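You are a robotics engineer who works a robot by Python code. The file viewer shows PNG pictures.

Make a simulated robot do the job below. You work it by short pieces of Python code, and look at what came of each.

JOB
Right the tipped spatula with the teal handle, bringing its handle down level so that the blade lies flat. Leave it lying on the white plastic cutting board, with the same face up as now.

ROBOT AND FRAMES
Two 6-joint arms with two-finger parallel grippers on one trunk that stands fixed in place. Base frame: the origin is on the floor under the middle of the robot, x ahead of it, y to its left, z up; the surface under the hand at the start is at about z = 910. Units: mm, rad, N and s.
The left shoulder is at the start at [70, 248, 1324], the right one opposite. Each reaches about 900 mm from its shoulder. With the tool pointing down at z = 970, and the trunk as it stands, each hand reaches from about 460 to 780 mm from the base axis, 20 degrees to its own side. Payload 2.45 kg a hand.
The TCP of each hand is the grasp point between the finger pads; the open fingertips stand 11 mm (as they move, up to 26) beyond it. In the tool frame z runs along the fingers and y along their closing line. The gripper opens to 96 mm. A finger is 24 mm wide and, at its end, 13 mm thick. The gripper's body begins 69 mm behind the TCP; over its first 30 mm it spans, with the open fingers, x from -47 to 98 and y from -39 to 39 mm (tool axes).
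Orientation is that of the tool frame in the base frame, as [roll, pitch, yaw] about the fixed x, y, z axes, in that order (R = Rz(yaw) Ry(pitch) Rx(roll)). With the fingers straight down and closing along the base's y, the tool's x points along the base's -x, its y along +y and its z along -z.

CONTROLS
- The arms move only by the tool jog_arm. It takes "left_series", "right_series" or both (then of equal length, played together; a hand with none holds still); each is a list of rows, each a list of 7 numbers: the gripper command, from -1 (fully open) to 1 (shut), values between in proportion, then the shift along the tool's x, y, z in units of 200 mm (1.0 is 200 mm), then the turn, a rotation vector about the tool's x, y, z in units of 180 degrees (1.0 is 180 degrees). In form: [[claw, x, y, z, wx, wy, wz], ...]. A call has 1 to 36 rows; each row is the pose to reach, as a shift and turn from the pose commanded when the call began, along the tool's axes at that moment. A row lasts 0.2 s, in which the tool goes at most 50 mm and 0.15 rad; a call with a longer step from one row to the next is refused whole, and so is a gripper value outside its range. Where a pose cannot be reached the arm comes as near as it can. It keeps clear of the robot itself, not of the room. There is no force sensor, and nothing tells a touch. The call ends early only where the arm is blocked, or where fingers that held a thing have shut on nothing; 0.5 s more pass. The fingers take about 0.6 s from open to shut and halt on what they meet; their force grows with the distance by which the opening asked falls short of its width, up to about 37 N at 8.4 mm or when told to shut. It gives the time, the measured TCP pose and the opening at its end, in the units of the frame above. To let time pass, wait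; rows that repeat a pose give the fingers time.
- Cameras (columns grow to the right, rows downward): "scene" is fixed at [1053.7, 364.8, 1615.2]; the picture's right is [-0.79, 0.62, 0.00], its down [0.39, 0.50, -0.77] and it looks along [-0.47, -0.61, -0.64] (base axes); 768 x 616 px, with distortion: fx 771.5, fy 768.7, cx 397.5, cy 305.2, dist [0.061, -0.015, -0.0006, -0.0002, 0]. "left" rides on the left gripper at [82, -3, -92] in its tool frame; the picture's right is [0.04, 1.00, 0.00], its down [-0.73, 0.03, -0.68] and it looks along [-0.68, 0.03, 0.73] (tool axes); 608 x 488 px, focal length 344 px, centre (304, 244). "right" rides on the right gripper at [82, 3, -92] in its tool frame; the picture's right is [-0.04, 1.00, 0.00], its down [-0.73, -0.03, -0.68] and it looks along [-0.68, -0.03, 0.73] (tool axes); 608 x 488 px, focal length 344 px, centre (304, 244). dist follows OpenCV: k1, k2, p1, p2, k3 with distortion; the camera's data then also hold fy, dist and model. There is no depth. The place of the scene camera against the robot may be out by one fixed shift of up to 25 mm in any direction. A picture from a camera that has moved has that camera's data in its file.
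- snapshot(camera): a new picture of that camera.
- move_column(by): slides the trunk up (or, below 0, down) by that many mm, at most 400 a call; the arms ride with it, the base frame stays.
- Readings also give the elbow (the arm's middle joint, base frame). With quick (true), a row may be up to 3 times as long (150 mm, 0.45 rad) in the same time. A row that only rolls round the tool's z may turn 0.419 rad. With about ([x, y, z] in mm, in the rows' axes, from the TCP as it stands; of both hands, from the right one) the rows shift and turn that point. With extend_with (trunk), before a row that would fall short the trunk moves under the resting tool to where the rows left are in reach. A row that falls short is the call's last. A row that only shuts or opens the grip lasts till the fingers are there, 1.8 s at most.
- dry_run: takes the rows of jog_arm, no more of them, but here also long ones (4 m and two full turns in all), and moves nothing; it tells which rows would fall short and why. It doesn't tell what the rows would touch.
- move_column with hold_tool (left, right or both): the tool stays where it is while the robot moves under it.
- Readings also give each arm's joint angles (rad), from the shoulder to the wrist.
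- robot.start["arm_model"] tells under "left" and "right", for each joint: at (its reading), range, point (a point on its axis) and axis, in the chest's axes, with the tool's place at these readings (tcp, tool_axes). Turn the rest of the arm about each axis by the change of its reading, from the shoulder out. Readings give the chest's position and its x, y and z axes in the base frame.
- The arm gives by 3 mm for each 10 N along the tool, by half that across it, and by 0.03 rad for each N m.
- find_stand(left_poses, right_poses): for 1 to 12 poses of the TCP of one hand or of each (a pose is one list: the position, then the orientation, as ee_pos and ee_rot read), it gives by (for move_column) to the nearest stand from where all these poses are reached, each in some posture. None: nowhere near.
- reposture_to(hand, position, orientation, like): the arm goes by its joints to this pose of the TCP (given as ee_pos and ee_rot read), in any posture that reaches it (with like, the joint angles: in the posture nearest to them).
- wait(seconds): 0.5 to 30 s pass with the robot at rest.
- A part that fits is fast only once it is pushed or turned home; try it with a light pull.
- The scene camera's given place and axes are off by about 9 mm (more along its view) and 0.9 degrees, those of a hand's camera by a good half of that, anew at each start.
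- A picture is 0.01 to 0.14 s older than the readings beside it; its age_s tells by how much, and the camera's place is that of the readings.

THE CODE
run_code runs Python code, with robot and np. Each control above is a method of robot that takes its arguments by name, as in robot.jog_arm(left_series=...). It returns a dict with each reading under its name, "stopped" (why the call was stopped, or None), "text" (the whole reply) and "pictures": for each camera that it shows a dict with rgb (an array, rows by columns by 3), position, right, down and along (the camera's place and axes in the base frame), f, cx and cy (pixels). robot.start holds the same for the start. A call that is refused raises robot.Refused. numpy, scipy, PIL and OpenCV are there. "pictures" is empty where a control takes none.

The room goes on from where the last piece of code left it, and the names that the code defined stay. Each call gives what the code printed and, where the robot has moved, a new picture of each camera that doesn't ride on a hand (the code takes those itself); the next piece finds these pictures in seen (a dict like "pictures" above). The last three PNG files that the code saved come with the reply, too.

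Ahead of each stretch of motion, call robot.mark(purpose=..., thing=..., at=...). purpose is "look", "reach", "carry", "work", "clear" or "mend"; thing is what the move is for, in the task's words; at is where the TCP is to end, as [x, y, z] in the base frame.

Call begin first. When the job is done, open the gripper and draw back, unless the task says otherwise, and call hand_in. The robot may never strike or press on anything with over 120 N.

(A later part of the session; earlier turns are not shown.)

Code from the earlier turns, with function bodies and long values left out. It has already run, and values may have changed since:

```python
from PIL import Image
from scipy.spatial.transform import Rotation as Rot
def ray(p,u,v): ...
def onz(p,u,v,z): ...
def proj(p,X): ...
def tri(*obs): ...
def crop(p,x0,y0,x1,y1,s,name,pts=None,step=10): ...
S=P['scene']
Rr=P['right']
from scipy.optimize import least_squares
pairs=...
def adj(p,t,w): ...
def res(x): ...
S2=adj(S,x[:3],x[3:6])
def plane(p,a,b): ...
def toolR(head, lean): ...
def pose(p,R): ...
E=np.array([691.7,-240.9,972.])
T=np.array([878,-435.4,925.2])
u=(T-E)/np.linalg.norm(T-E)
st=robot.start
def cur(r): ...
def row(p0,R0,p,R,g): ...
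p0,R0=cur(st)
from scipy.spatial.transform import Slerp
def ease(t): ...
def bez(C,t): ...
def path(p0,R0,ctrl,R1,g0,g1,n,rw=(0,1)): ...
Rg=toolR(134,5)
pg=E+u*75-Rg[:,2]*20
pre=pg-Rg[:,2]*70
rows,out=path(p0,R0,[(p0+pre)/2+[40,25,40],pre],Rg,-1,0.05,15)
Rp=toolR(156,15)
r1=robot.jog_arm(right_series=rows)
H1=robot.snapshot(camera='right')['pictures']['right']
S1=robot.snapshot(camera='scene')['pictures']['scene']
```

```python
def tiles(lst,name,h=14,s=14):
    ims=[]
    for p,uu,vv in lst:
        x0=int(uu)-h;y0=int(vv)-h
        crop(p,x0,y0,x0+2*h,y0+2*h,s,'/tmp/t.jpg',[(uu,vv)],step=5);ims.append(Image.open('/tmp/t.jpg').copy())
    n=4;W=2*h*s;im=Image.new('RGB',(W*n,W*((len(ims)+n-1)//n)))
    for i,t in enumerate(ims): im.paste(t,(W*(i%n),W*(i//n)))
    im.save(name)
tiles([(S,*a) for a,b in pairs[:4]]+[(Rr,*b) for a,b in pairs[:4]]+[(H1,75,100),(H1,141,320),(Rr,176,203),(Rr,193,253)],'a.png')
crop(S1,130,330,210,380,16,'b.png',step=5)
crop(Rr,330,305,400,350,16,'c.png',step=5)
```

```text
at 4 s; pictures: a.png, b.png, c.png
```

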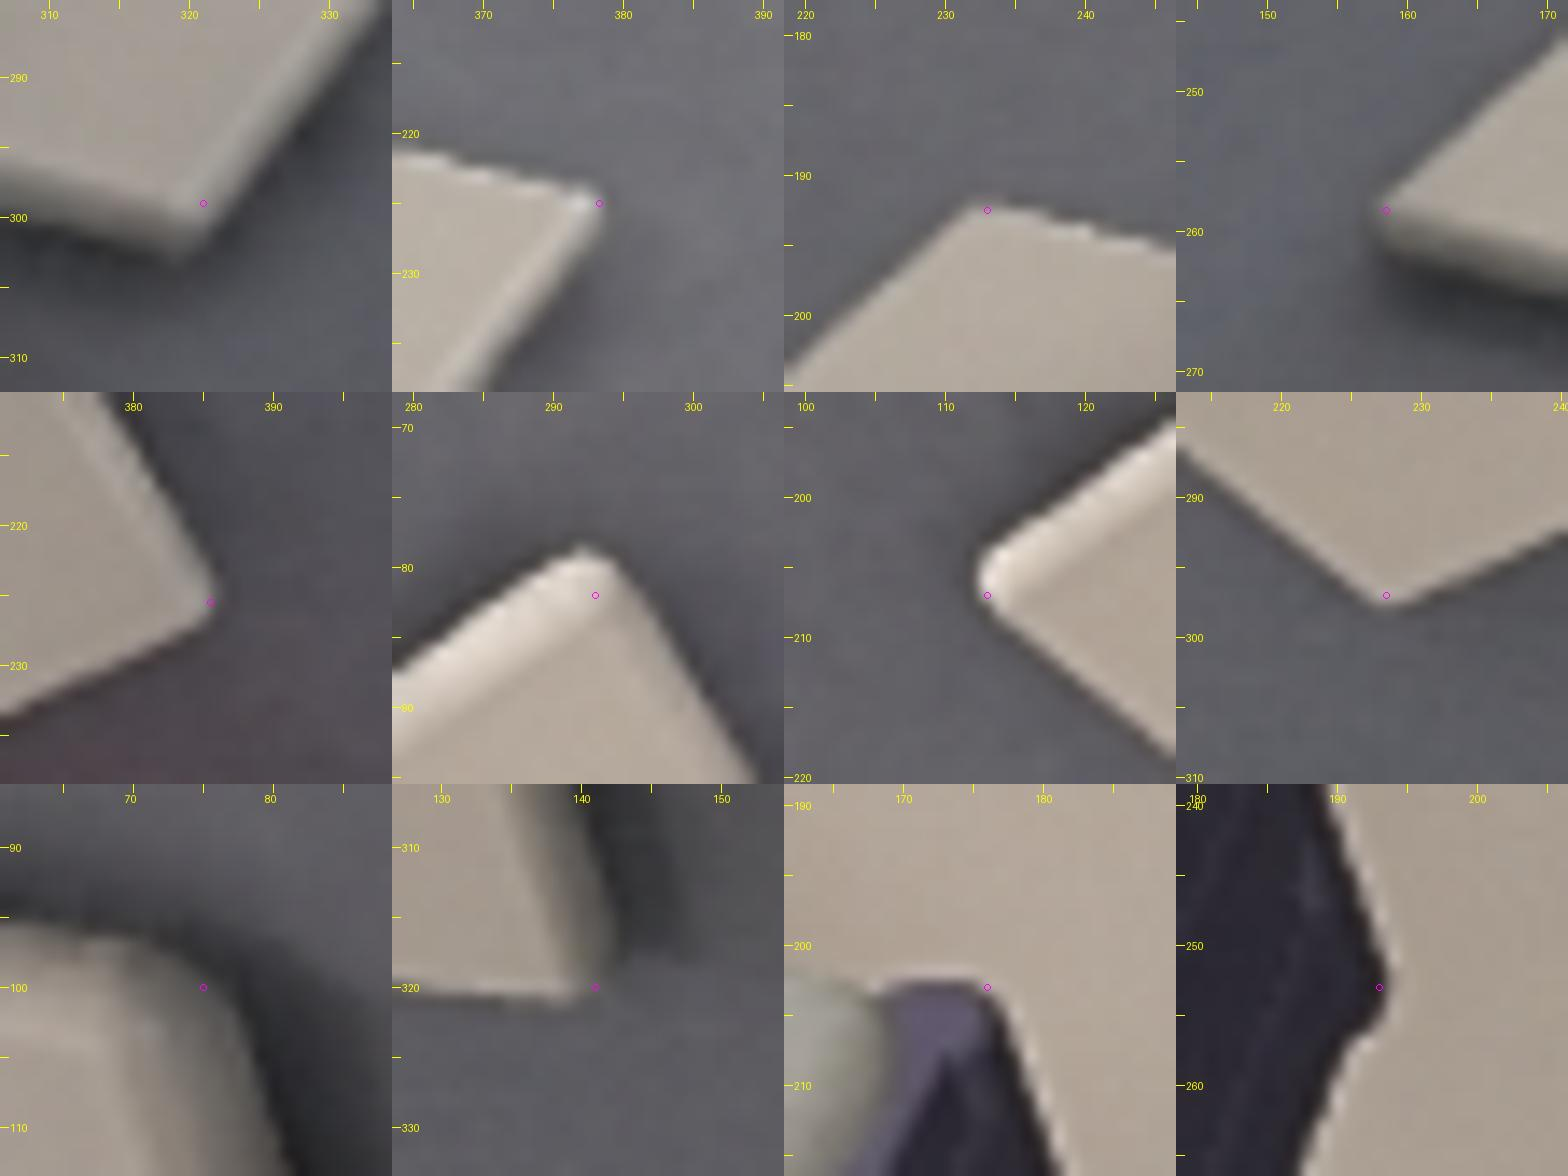

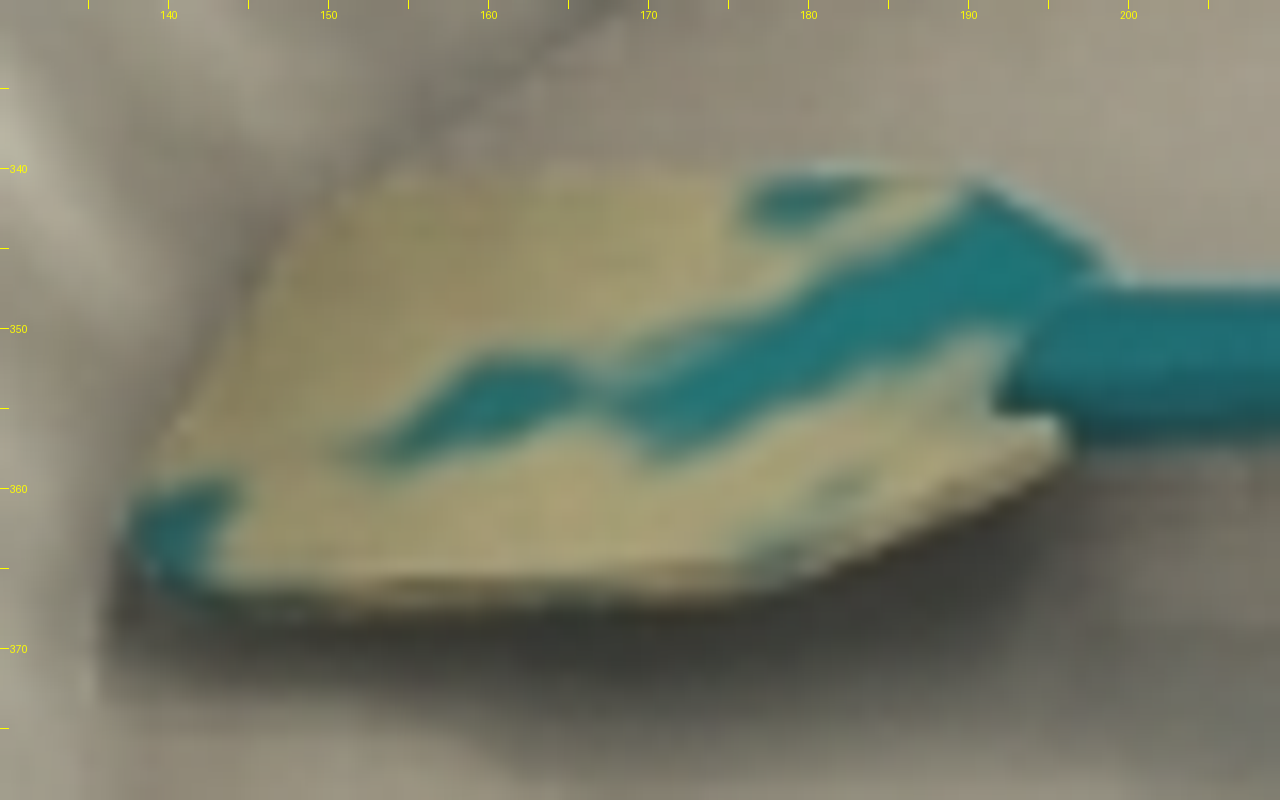

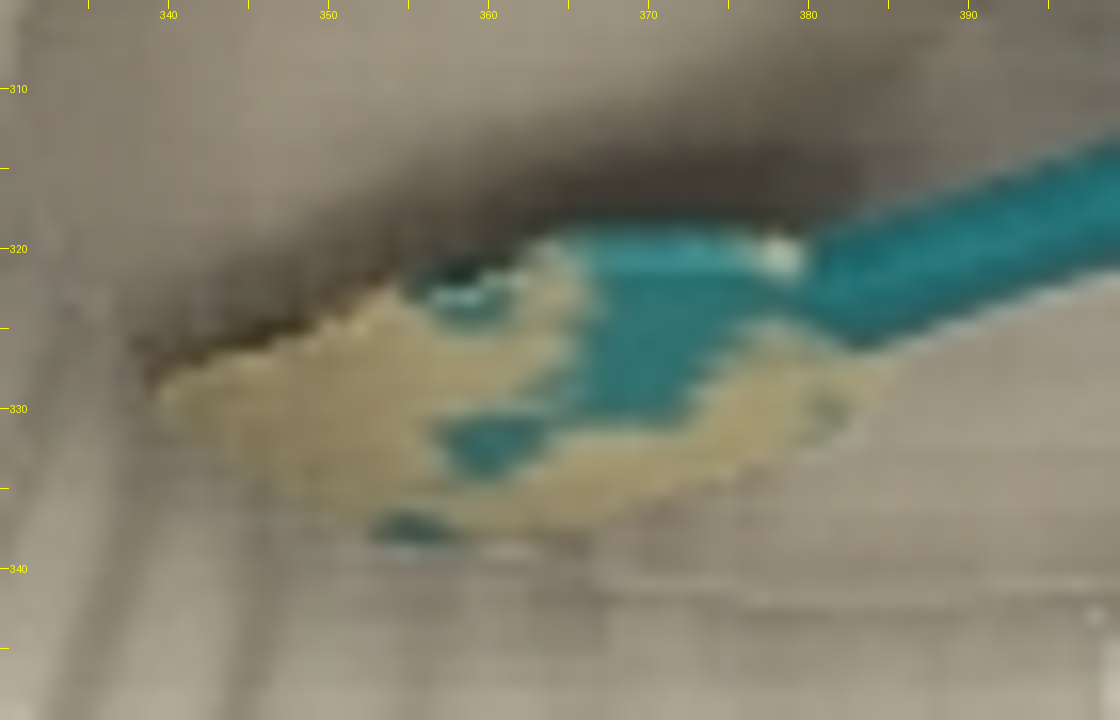

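```python
crop(S,350,10,450,100,12,'a.png',step=5)
tiles([(Rr,458,200),(Rr,442.3,248.5),(Rr,176.5,203),(Rr,193.5,254),(H1,376,177),(H1,370,226),(H1,255,180),(H1,262.3,229)],'b.png')
```

```text
at 4 s; pictures: a.png, b.png
```

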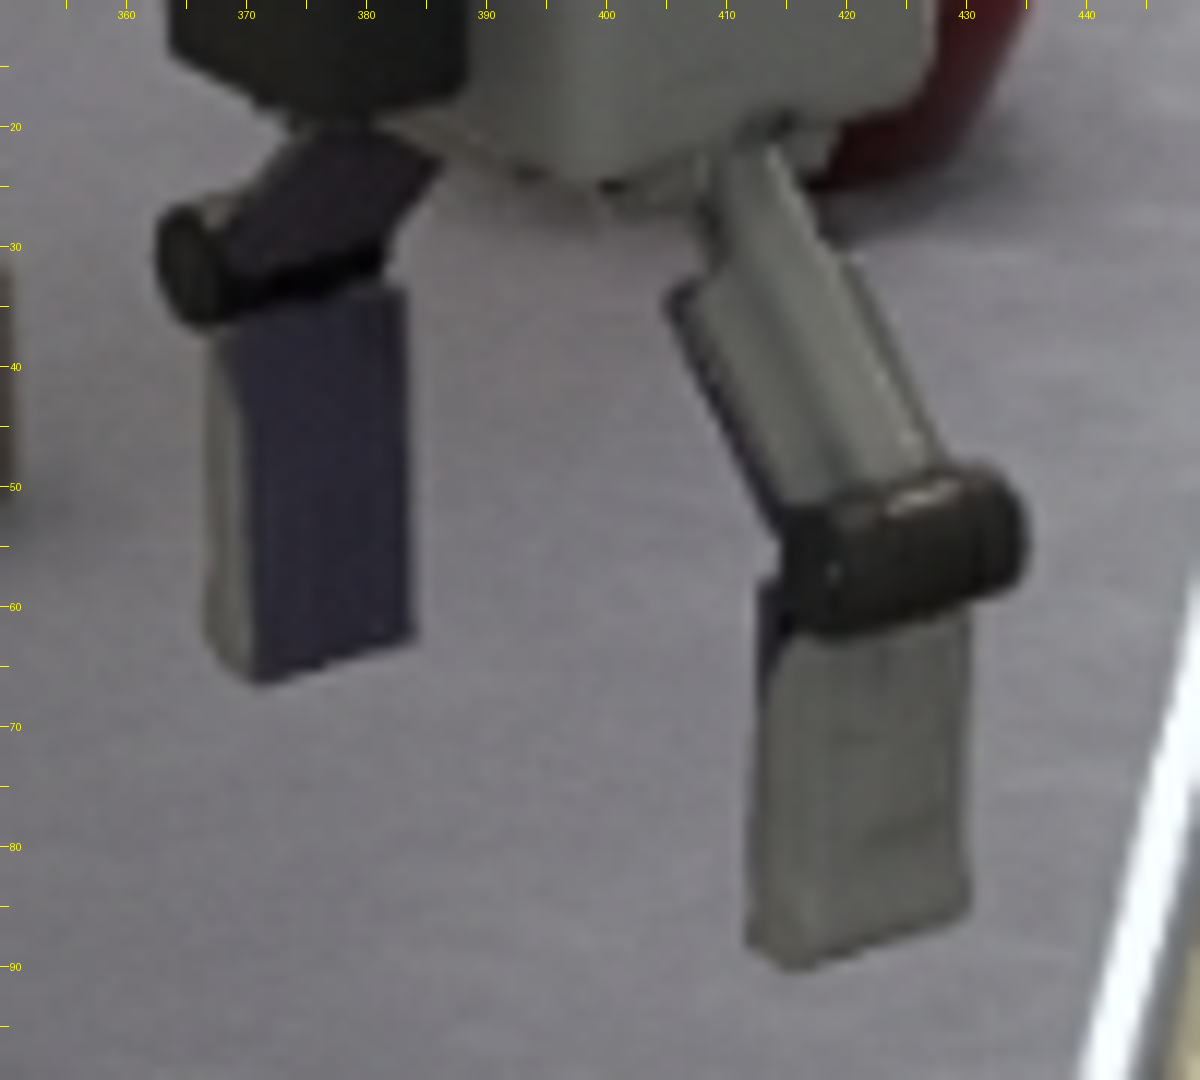

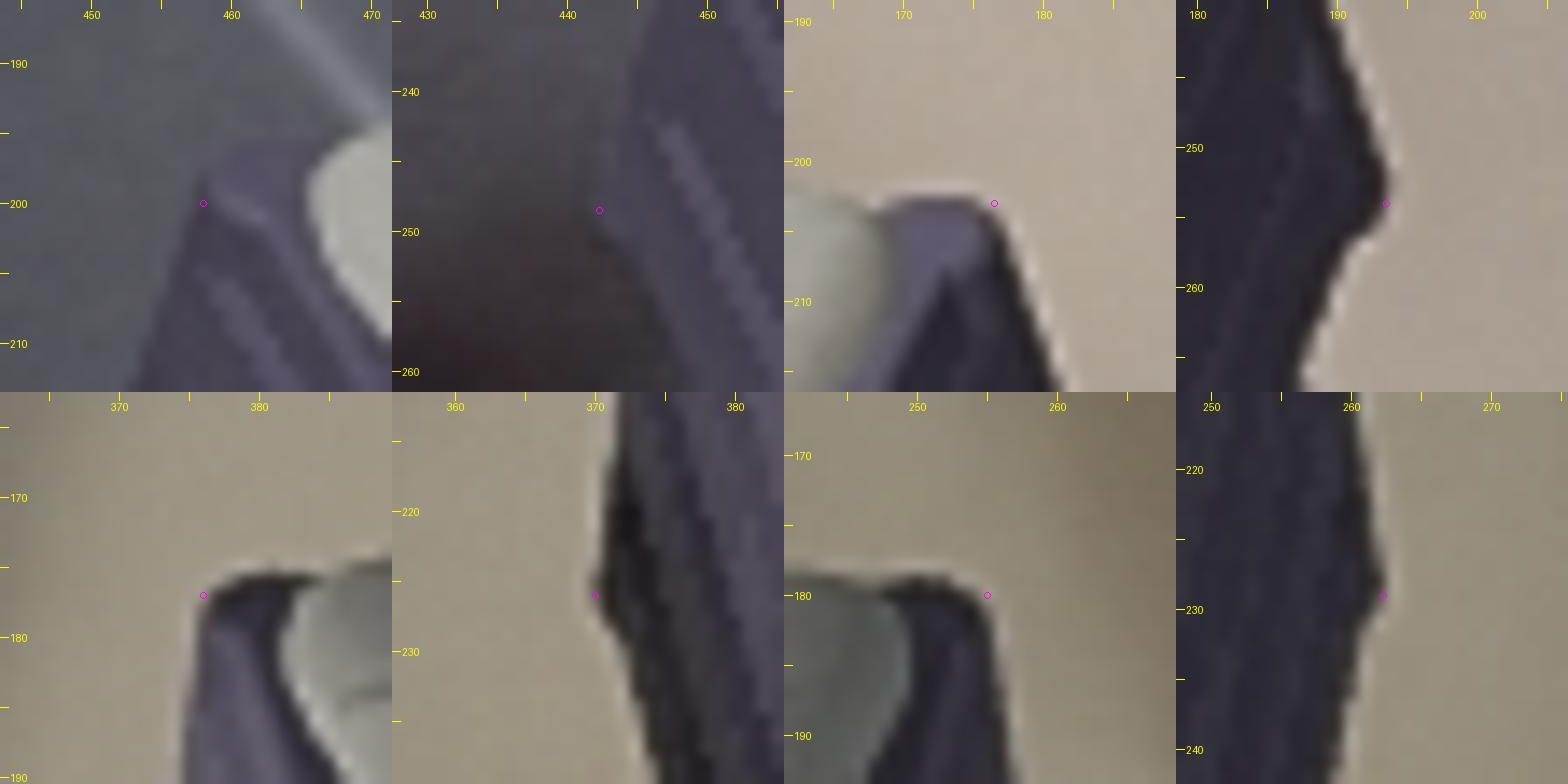

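```python
def hadj(p,r,t,w):
    _,R=cur(r);return adj(p,R@t,R@w)
views={'R':(Rr,st),'H1':(H1,r1)}
obs={
'b0':{'S':(320.8,299.5),'R':(385.5,226.2),'H1':(72,101)},
'b1':{'S':(378.3,224.7),'R':(292.8,81.5)},
'b2':{'S':(232.5,192),'R':(112.5,207)},
'b3':{'S':(158,258.5),'R':(227.5,297.5),'H1':(139.5,321)},
'spot1':{'S':(160.3,354.6),'R':(360,332.3),'H1':(318.5,275.3)},
'spot2':{'S':(179,342.3),'R':(358.5,323.6),'H1':(292,267)},
'spot3':{'S':(182,360),'R':(381.2,330),'H1':(331.5,256.2)},
'spot4':{'S':(140.5,362.5),'R':(355.2,337.5),'H1':(331,284.5)},
'neck':{'S':(193.7,351.3),'R':(380.3,324.6),'H1':(313.7,251.6)},
'hole':{'S':(330,345.7),'H1':(304,17)},
'rimA':{'S':(313.5,329.5),'H1':(221,89)},
'rimB':{'S':(310,317),'H1':(183,112)},
}
# finger pad tip corners: (state, cam, sx, sy, u, v)
fob=[('R','R',1,1,458.3,197.5),('R','R',-1,1,442,247.5),('R','R',1,-1,176.5,203),('R','R',-1,-1,193.8,253.5),
('H1','H1',1,1,376,176.5),('H1','H1',-1,1,370,226),('H1','H1',1,-1,255,179.5),('H1','H1',-1,-1,262.3,229),
('R','S',-1,-1,371,66.8),('R','S',1,-1,384.2,62.8),('R','S',-1,1,411.6,88.3),('H1','S',1,-1,301.5,298.3)]
def fit(skip=()):
    names=[n for n in obs if n not in skip];vs=list(views)
    def cams(x):
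        c={'S':adj(S,x[:3],x[3:6])}
        for k,(p,r) in views.items(): c[k]=hadj(p,r,x[6:9],x[9:12])
        return c
    c0=cams(np.zeros(12));c0['S']=S2
    X0=np.array([tri(*[(c0[k],*uv) for k,uv in obs[n].items()])[0] for n in names])
    nv=len(vs)
    def res(x,verbose=False):
        c=cams(x);w,dy=x[12:14];zt=dict(zip(vs,x[14:14+nv]));X=x[14+nv:].reshape(-1,3);e=[]
        for n,Xi in zip(names,X):
            for k,uv in obs[n].items():
                d=proj(c[k],Xi)[0]-uv;e.append(d/(2 if n.startswith('rim') else .6))
                if verbose and abs(d).max()>.7: print(n,k,d)
        for s,k,sx,sy,uu,vv in fob:
            r=views[s][1];p,R=cur(r)
            d=proj(c[k],p+R@[sx*w,sy*(r['right_opening']/2+dy),zt[s]])[0]-(uu,vv);e.append(d/.8)
            if verbose and abs(d).max()>.7: print('f',s,k,sx,sy,d)
        e+=[x[:3]/14,x[3:6]/0.009,x[6:9]/3,x[9:12]/0.005,(X[:4,2]-X[:4,2].mean())/.5,[(w-11.5)/1,dy/.7,(zt['R']-11)/.7]]
        return np.concatenate(e)
    sol=least_squares(res,np.r_[np.zeros(12),11.5,0,[11]+[23]*(nv-1),X0.ravel()],x_scale='jac')
    x=sol.x;res(x,True);sd=np.sqrt(np.diag(np.linalg.inv(sol.jac.T@sol.jac)))
    print(sol.cost,x[:14+nv],sd[:14+nv])
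    X=dict(zip(names,x[14+nv:].reshape(-1,3)))
    for n,s_ in zip(names,sd[14+nv:].reshape(-1,3)): print(n,X[n],s_)
    return x,cams(x),X
xf,C,X=fit()
d=X['hole']-X['neck'];print('head',np.degrees(np.arctan2(d[1],d[0])),'slope',np.degrees(np.arcsin(d[2]/np.linalg.norm(d))))
```

```text
b0 S [-0.993  0.929]
f R R 1 1 [-2.544 -1.13 ]
f R R -1 1 [-2.155  0.174]
f R R 1 -1 [-1.582  1.379]
f R R -1 -1 [-1.248  0.076]
f H1 H1 1 1 [ 2.605 -0.355]
f H1 H1 -1 1 [2.378 0.028]
f H1 H1 1 -1 [ 1.517 -0.004]
f H1 H1 -1 -1 [ 1.615 -0.497]
43.16835343413775 [ 6.585 -4.016 -7.374 -0.009  0.008  0.018 -2.516 -4.253  5.209  0.008
  0.007 -0.003 11.861  0.217 10.724 23.849] [3.109 2.322 3.579 0.003 0.003 0.002 0.519 0.339 0.886 0.002 0.002 0.002
 0.146 0.235 0.681 0.781]
b0 [ 627.194 -399.952  916.754] [0.649 0.785 1.129]
b1 [ 443.395 -511.612  916.88 ] [0.72  0.791 1.2  ]
b2 [ 584.781 -747.332  916.824] [0.967 1.374 1.248]
b3 [ 768.449 -636.629  916.831] [0.703 1.335 1.216]
spot1 [ 858.948 -418.015  925.603] [0.705 1.069 1.435]
spot2 [ 830.02  -423.356  927.703] [0.647 1.057 1.403]
spot3 [ 842.899 -384.394  931.958] [0.681 0.958 1.396]
spot4 [ 883.589 -424.92   920.616] [0.756 1.117 1.477]
neck [ 824.851 -388.246  934.336] [0.643 0.954 1.376]
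hole [ 698.198 -258.002  969.006] [0.439 0.493 1.546]
rimA [ 690.001 -312.118  954.283] [0.966 2.542 4.587]
rimB [ 681.248 -334.951  956.111] [0.965 3.422 5.083]
head 134.19907749083754 slope 10.80441690417103
at 4 s; pictures: none, as the robot has not moved
```

```python
u=(X['neck']-X['hole']);u/=np.linalg.norm(u)
lat=np.cross([0,0,1.],u);lat/=np.linalg.norm(lat);nrm=np.cross(u,lat)
print(u,lat,nrm)
Rg=toolR(134.2,5)
top=X['hole']+u*60
tipc=top-nrm*7.2
pg=tipc-Rg[:,2]*26+Rg[:,1]*0.5
p1,R1=cur(r1)
print(pg,R1.T@(pg-p1))
rows,out=path(p1,R1,[pg-Rg[:,2]*30,pg],Rg,0.05,0.05,7)
dr=robot.dry_run(right_series=rows)['text'];print(dr)
if 'every row' in dr:
    robot.mark(purpose="reach",thing="spatula with the teal handle",at=[float(v) for v in pg])
    r2=robot.jog_arm(right_series=rows);print(r2['text'])
    H2=robot.snapshot(camera='right')['pictures']['right'];Sc=robot.snapshot(camera='scene')['pictures']['scene']
    h2=hadj(H2,r2,xf[6:9],xf[9:12])
    crop(H2,0,0,608,488,2,'a.png',proj(h2,[top,X['neck'],X['spot1'],X['spot2'],X['spot3'],X['spot4'],X['b3']]),step=20)
    crop(Sc,240,290,360,390,10,'b.png',proj(C['S'],[top,X['hole']]),step=5)
```

```text
[ 0.685 -0.704 -0.187] [ 0.717  0.697 -0.   ] [ 0.131 -0.134  0.982]
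[ 737.124 -297.314  976.587] [-1.876 -2.966 73.949]
every row is in reach
time_s: 6.1
left_ee_pos: [680.2, 247.8, 1099.8]
left_ee_rot: [3.14, -0.001, -3.142]
left_opening: 96.2
left_joint angles: [2.086, 0.0, 0.0, 1.197, 0.0, -0.883, 0.0]
left_elbow: [412.8, 248.4, 1479.6]
right_ee_pos: [739.5, -297.5, 976.0]
right_ee_rot: [-3.139, 0.091, 2.344]
right_opening: 44.7
right_joint angles: [1.682, 0.056, 0.0, 0.709, -0.087, -0.904, 0.794]
right_elbow: [446.8, -269.9, 1334.3]
right joints allow a turn about the tool's z of: [2.094, -3.665]
trunk travel left (down, up): [-809.0, 31.0]
chest position: [7.1, 0.2, 1324.2]
chest axes: [[1.0, 0.0, -0.0052], [0.0, 1.0, 0.0001], [0.0052, -0.0001, 1.0]]
at 6 s; pictures: scene, a.png, b.png
```

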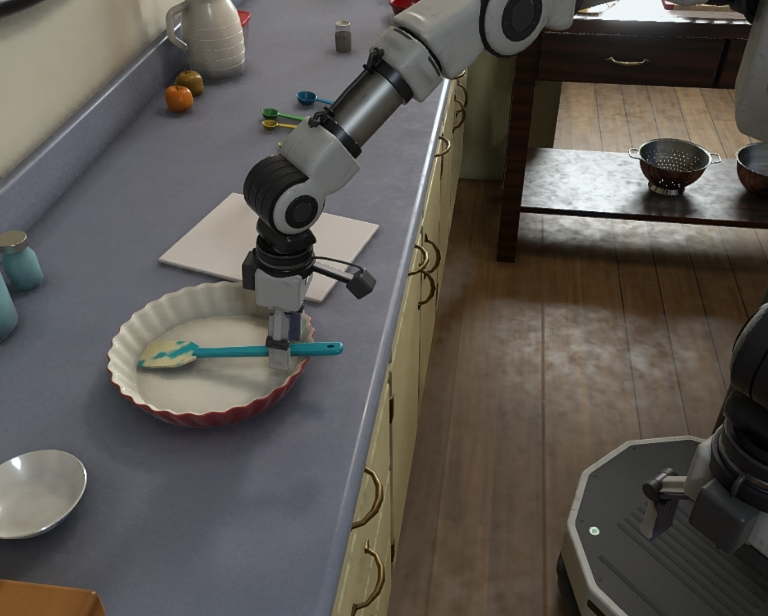

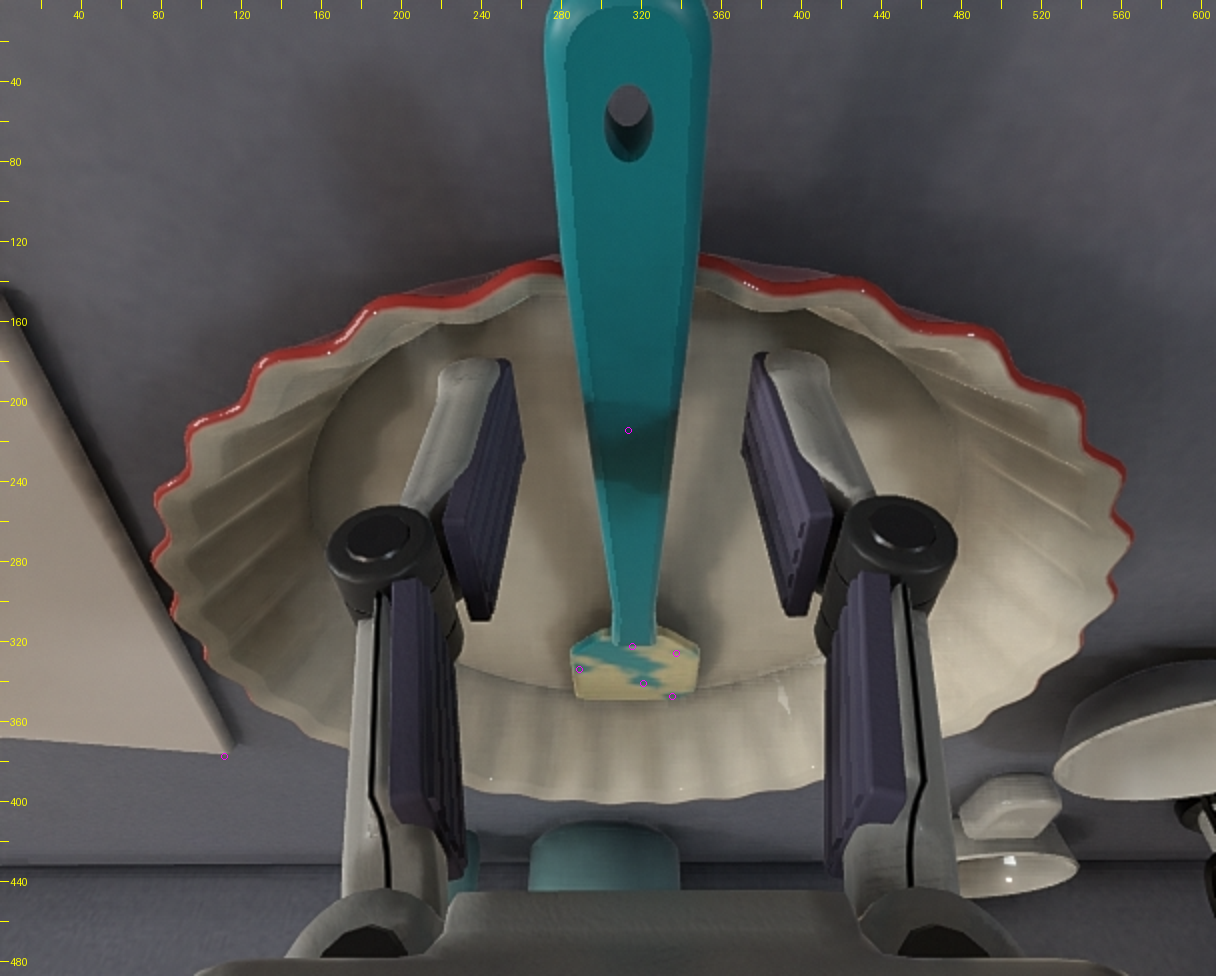

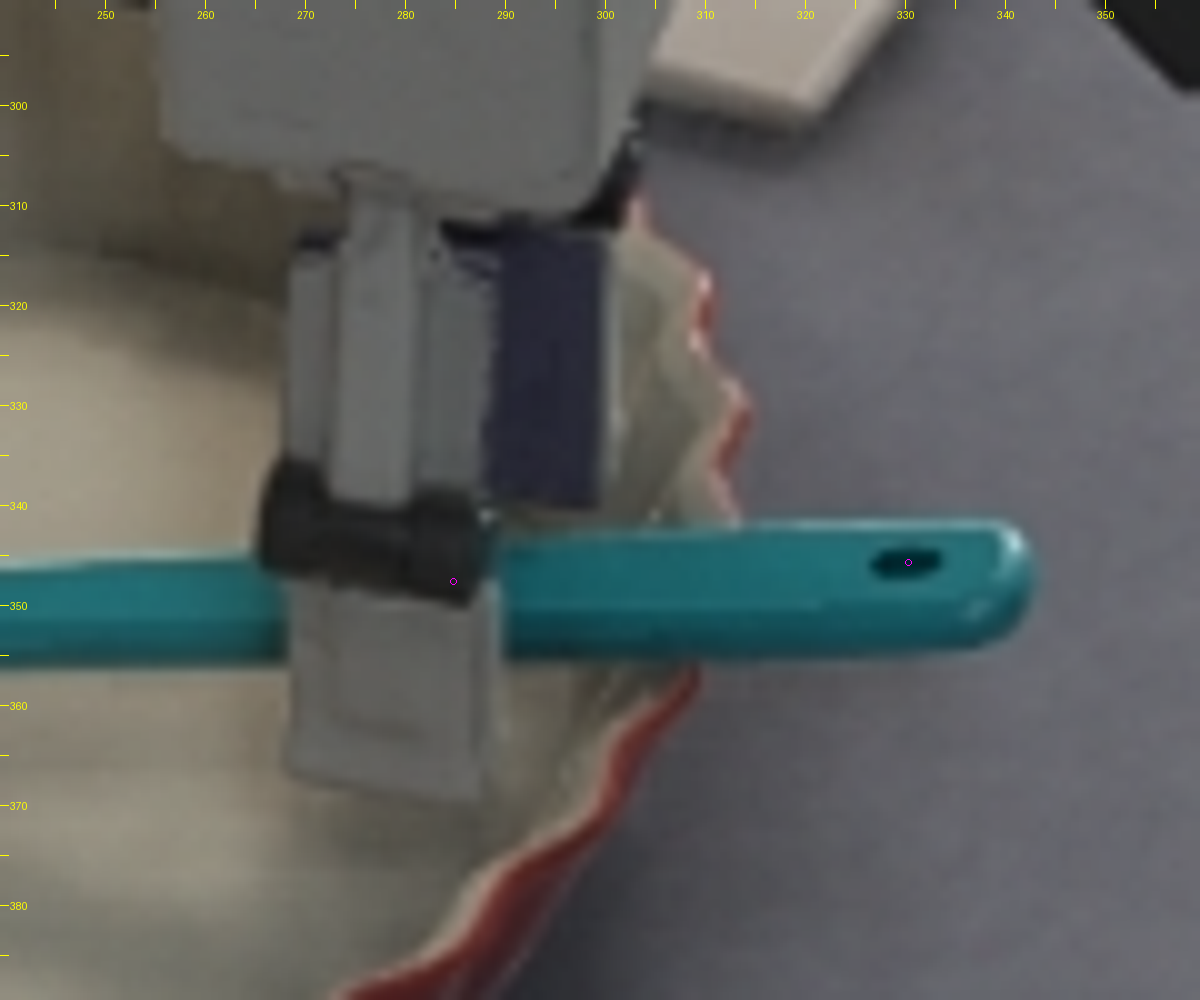

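```python
views['H2']=(H2,r2)
obs['hole']['H2']=(313.8,60.5);obs['neck']['H2']=(316,321.8);obs['b3']['H2']=(112.5,376);obs['spot1']['H2']=(321,341);obs['spot2']['H2']=(289,334)
obs['rimA']['H2']=(189,150);obs['rimB']['H2']=(131,180)
fob+=[('H2','H2',1,1,376,176.5),('H2','H2',-1,1,370,226),('H2','H2',1,-1,255,179.5),('H2','H2',-1,-1,262.3,229),('H2','S',1,-1,299.5,340.4)]
xf,C,X=fit()
p2,R2_=cur(r2)
u=(X['neck']-X['hole']);u/=np.linalg.norm(u);lat=np.cross([0,0,1.],u);lat/=np.linalg.norm(lat);nrm=np.cross(u,lat)
print(np.degrees(np.arcsin(u[2])))
for sx in (1,-1):
    q=p2+R2_@[12*sx,0,26]-X['hole'];print(sx,q@u,q@lat,q@nrm)
# thickness from the hole
def onplane(p,uv,P0,n):
    o,d=ray(p,*uv);return o+d*((P0-o)@n)/(d@n)
for k,a,b in (('H1',(304.5,30.3),(304,20.6)),('H2',(314,80.5),(314,62.3))):
    A=onplane(C[k],a,X['hole'],nrm);B=onplane(C[k],b,A,u);print('thick',(A-B)@nrm)
for uv in [(292,200),(339,200),(314,-8),(316,349),(285,325),(349,325)]:
    q=onplane(C['H2'],uv,X['hole']-3*nrm,nrm)-X['hole'];print(uv,q@u,q@lat)
tiles([(H2,*obs[n]['H2']) for n in ('hole','neck','b3','spot1')],'a.png',h=24,s=8)
```

```text
b0 S [-0.9   0.94]
b3 H1 [ 0.707 -0.822]
b3 H2 [-0.198  1.172]
hole H1 [1.41  0.363]
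hole H2 [-0.771 -0.157]
rimA S [-0.55   1.886]
rimA H1 [ 2.329 -0.684]
rimA H2 [-1.922  0.669]
rimB S [-0.632  1.058]
f R R 1 1 [-3.818 -1.395]
f R R -1 1 [-3.183  0.012]
f R R 1 -1 [-2.439  1.69 ]
f R R -1 -1 [-1.924  0.435]
f H1 H1 1 1 [ 1.493 -0.506]
f H1 H1 -1 1 [ 1.474 -0.055]
f H1 H1 -1 -1 [ 0.825 -0.352]
f H1 S 1 -1 [ 0.237 -0.733]
f H2 H2 1 1 [ 2.297 -0.416]
f H2 H2 -1 1 [ 2.229 -0.038]
f H2 H2 1 -1 [1.565 0.436]
f H2 H2 -1 -1 [ 1.742 -0.078]
f H2 S 1 -1 [-0.947  1.317]
74.42987697254301 [ 9.319 -4.619 -5.527 -0.007  0.009  0.017 -2.456 -3.972  4.958  0.007
  0.008 -0.002 11.894  0.247 10.728 23.932 24.855] [2.786 2.144 3.436 0.003 0.002 0.002 0.468 0.251 0.842 0.002 0.001 0.001
 0.125 0.191 0.68  0.775 0.776]
b0 [ 627.176 -399.659  915.906] [0.509 0.648 1.005]
b1 [ 443.251 -510.967  915.846] [0.651 0.682 1.077]
b2 [ 584.462 -747.218  915.701] [0.91  1.125 1.115]
b3 [ 768.407 -636.49   915.368] [0.563 1.156 1.033]
spot1 [ 859.42  -418.025  924.984] [0.639 0.848 1.073]
spot2 [ 830.366 -423.375  927.083] [0.578 0.847 1.058]
spot3 [ 843.454 -384.273  931.416] [0.646 0.832 1.177]
spot4 [ 884.159 -424.871  919.989] [0.718 0.967 1.235]
neck [ 825.312 -388.215  933.528] [0.579 0.75  1.033]
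hole [ 698.843 -257.103  969.453] [0.396 0.386 1.28 ]
rimA [ 691.239 -312.227  950.636] [0.69  2.306 3.508]
rimB [ 681.612 -336.178  952.491] [0.618 2.881 3.401]
-11.156347076851747
1 50.76609997111367 1.093376141874022 -10.817953916450366
-1 73.79275064837103 1.2327181431073662 -4.053787863324772
thick 7.852864223688077
thick 7.653164851336526
(292, 200) 54.80575362858375 -8.416228407887528
(339, 200) 55.4669775683507 9.089848278489605
(314, -8) -12.54717805642924 0.3914880499727059
(316, 349) 269.56420429597813 -0.36825537896098115
(285, 325) 200.38984072566967 -22.862235849904565
(349, 325) 202.42877833598266 24.203550526587907
at 6 s; pictures: a.png
```

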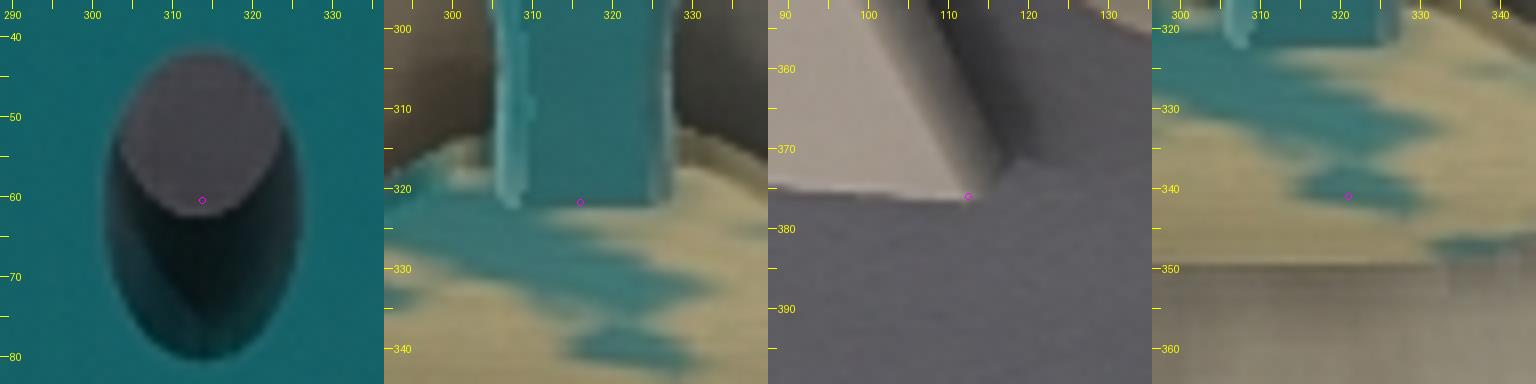

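```python
r3=robot.jog_arm(right_series=[[1,0,0,0,0,0,0]]);print(r3['text'])
H3=robot.snapshot(camera='right')['pictures']['right'];Sc=robot.snapshot(camera='scene')['pictures']['scene']
h3=hadj(H3,r3,xf[6:9],xf[9:12])
crop(H3,0,0,608,488,2,'a.png',proj(h3,[X[k] for k in ('hole','neck','spot1','spot2','spot3','spot4','b3')]),step=20)
crop(Sc,120,280,360,400,6,'b.png',proj(C['S'],[X[k] for k in ('hole','neck','spot1','spot2','spot3','spot4')]),step=10)
```

```text
time_s: 6.9
left_ee_pos: [680.5, 247.7, 1099.7]
left_ee_rot: [3.14, -0.003, -3.142]
left_opening: 96.2
left_joint angles: [2.086, 0.0, 0.0, 1.197, 0.0, -0.883, 0.0]
left_elbow: [412.8, 248.4, 1479.6]
right_ee_pos: [739.8, -297.8, 975.9]
right_ee_rot: [-3.136, 0.085, 2.344]
right_opening: 19.4
right_joint angles: [1.677, 0.056, 0.0, 0.698, -0.086, -0.915, 0.792]
right_elbow: [446.1, -270.3, 1332.3]
right joints allow a turn about the tool's z of: [2.094, -3.665]
trunk travel left (down, up): [-809.0, 31.0]
chest position: [7.3, 0.1, 1324.1]
chest axes: [[1.0, 0.0, -0.0054], [0.0, 1.0, 0.0002], [0.0054, -0.0002, 1.0]]
at 7 s; pictures: scene, a.png, b.png
```

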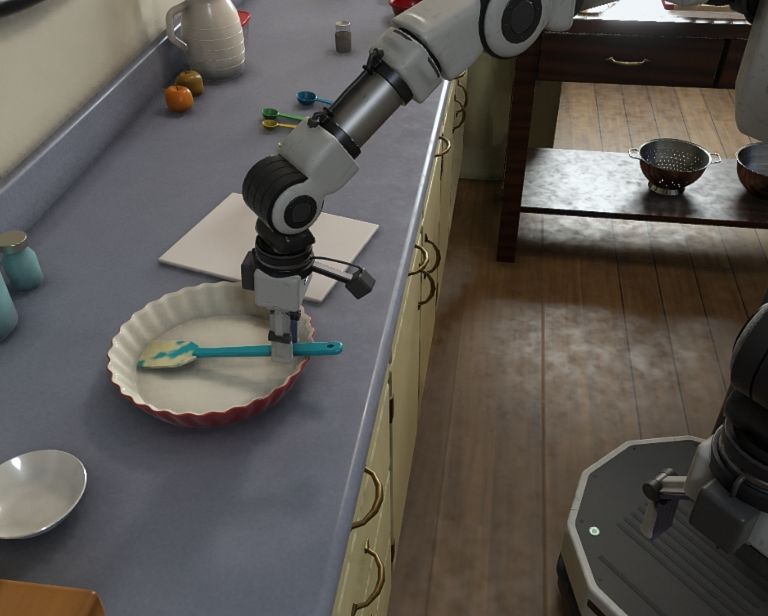

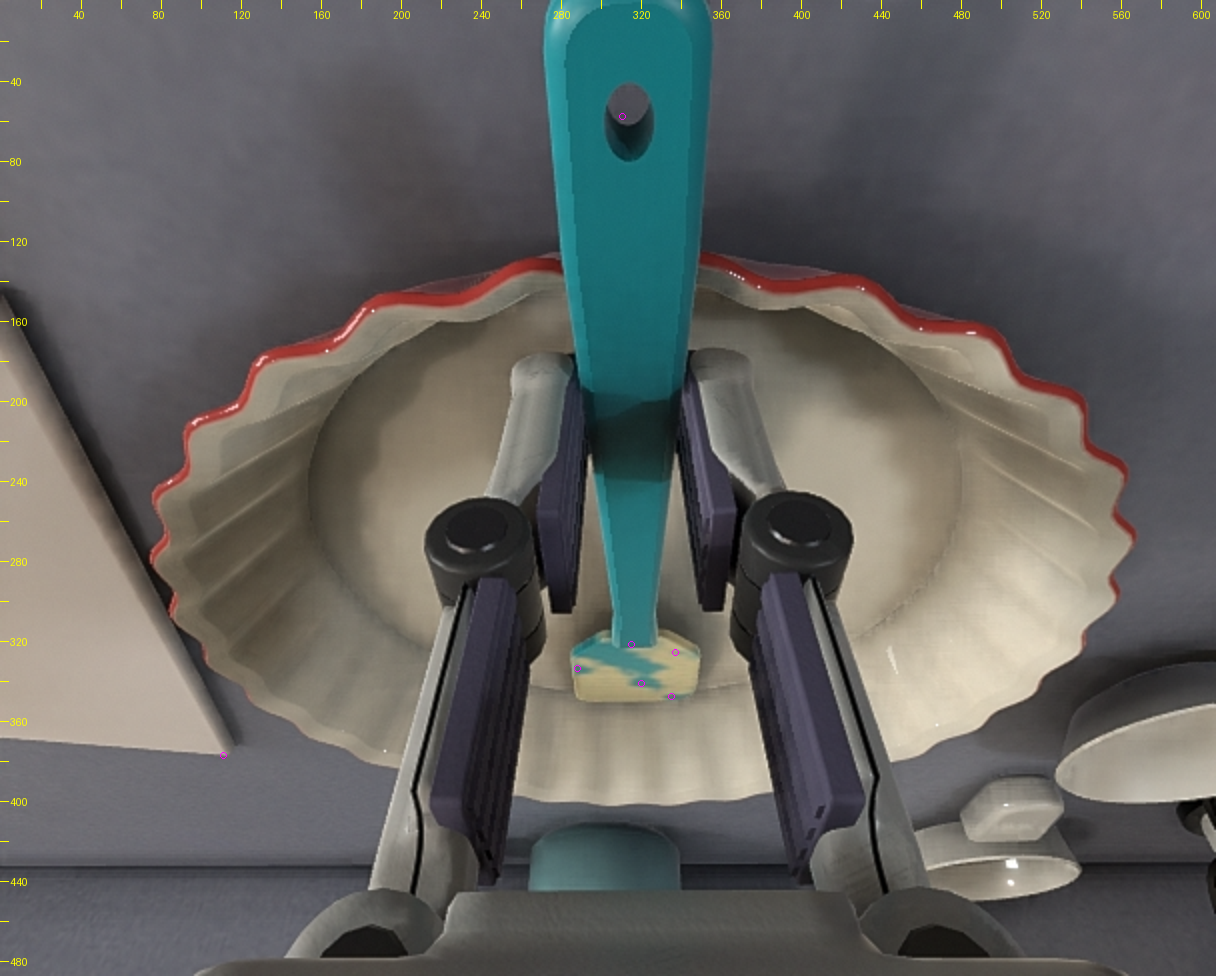

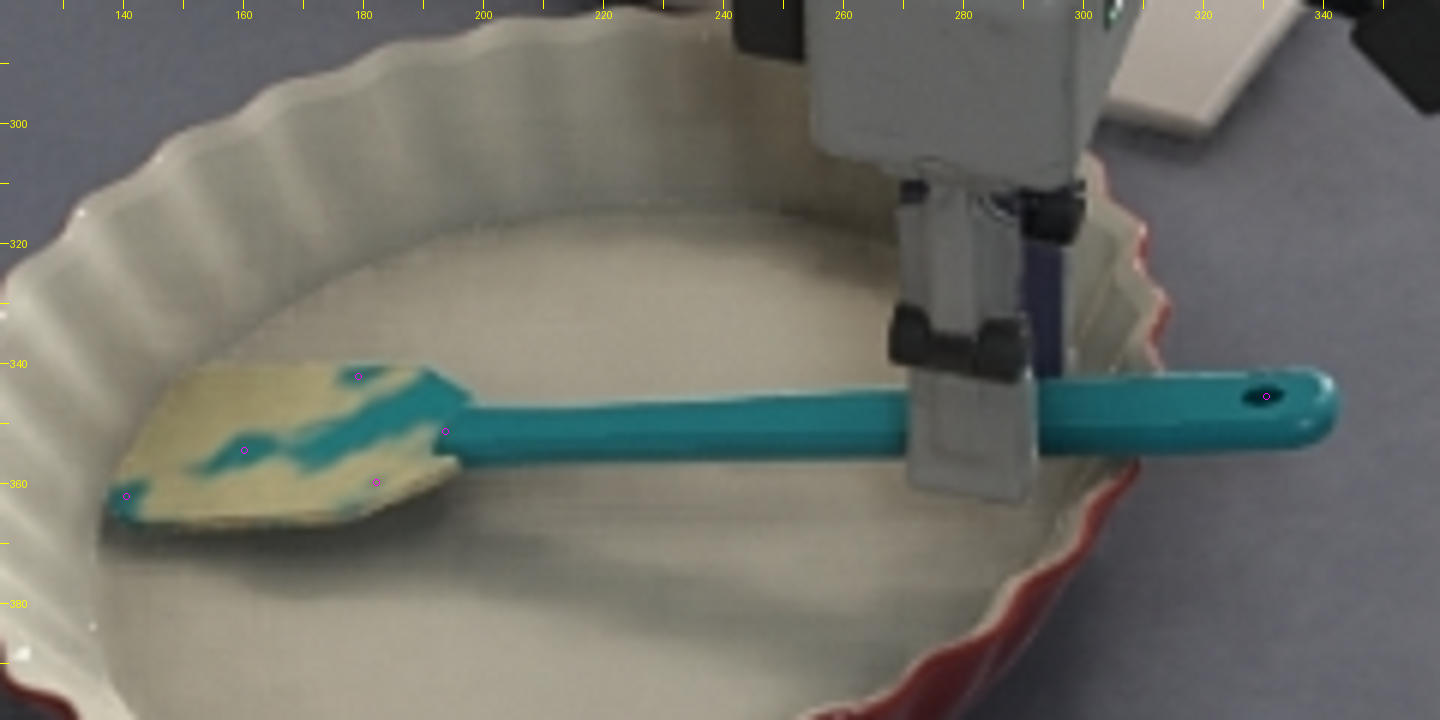

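```python
p3,R3=cur(r3)
Xt={k:R2_.T@(X[k]-p2) for k in ('hole','neck','spot1','spot2','spot3','spot4')}
Rl=toolR(137,16.0);pl=p3+[-18,-8,66]
rows,out=path(p3,R3,[p3+[-3,3,45],pl],Rl,1,1,7,rw=(0.08,1))
dr=robot.dry_run(right_series=rows)['text'];print(dr)
if 'every row' in dr:
    robot.mark(purpose="carry",thing="spatula with the teal handle",at=[float(v) for v in pl])
    r4=robot.jog_arm(right_series=rows);print(r4['text'])
    H4=robot.snapshot(camera='right')['pictures']['right'];Sc=robot.snapshot(camera='scene')['pictures']['scene']
    p4,R4=cur(r4);W=[p4+R4@v for v in Xt.values()]
    crop(H4,0,0,608,488,2,'a.png',proj(hadj(H4,r4,xf[6:9],xf[9:12]),W),step=20)
    crop(Sc,110,230,380,400,5,'b.png',proj(C['S'],W),step=10)
```

```text
every row is in reach
time_s: 8.9
left_ee_pos: [680.7, 247.8, 1099.4]
left_ee_rot: [3.14, -0.003, -3.142]
left_opening: 96.2
left_joint angles: [2.086, 0.0, 0.0, 1.197, 0.0, -0.885, 0.0]
left_elbow: [412.8, 248.4, 1479.6]
right_ee_pos: [720.0, -304.7, 1040.7]
right_ee_rot: [3.136, 0.283, 2.392]
right_opening: 19.4
right_joint angles: [1.97, 0.035, 0.0, 1.183, -0.354, -0.59, 0.993]
right_elbow: [426.3, -261.9, 1440.4]
right joints allow a turn about the tool's z of: [1.92, -4.014]
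trunk travel left (down, up): [-809.0, 31.0]
chest position: [7.4, 0.2, 1324.1]
chest axes: [[1.0, 0.0, -0.0054], [0.0, 1.0, 0.0001], [0.0054, -0.0001, 1.0]]
at 9 s; pictures: scene, a.png, b.png
```

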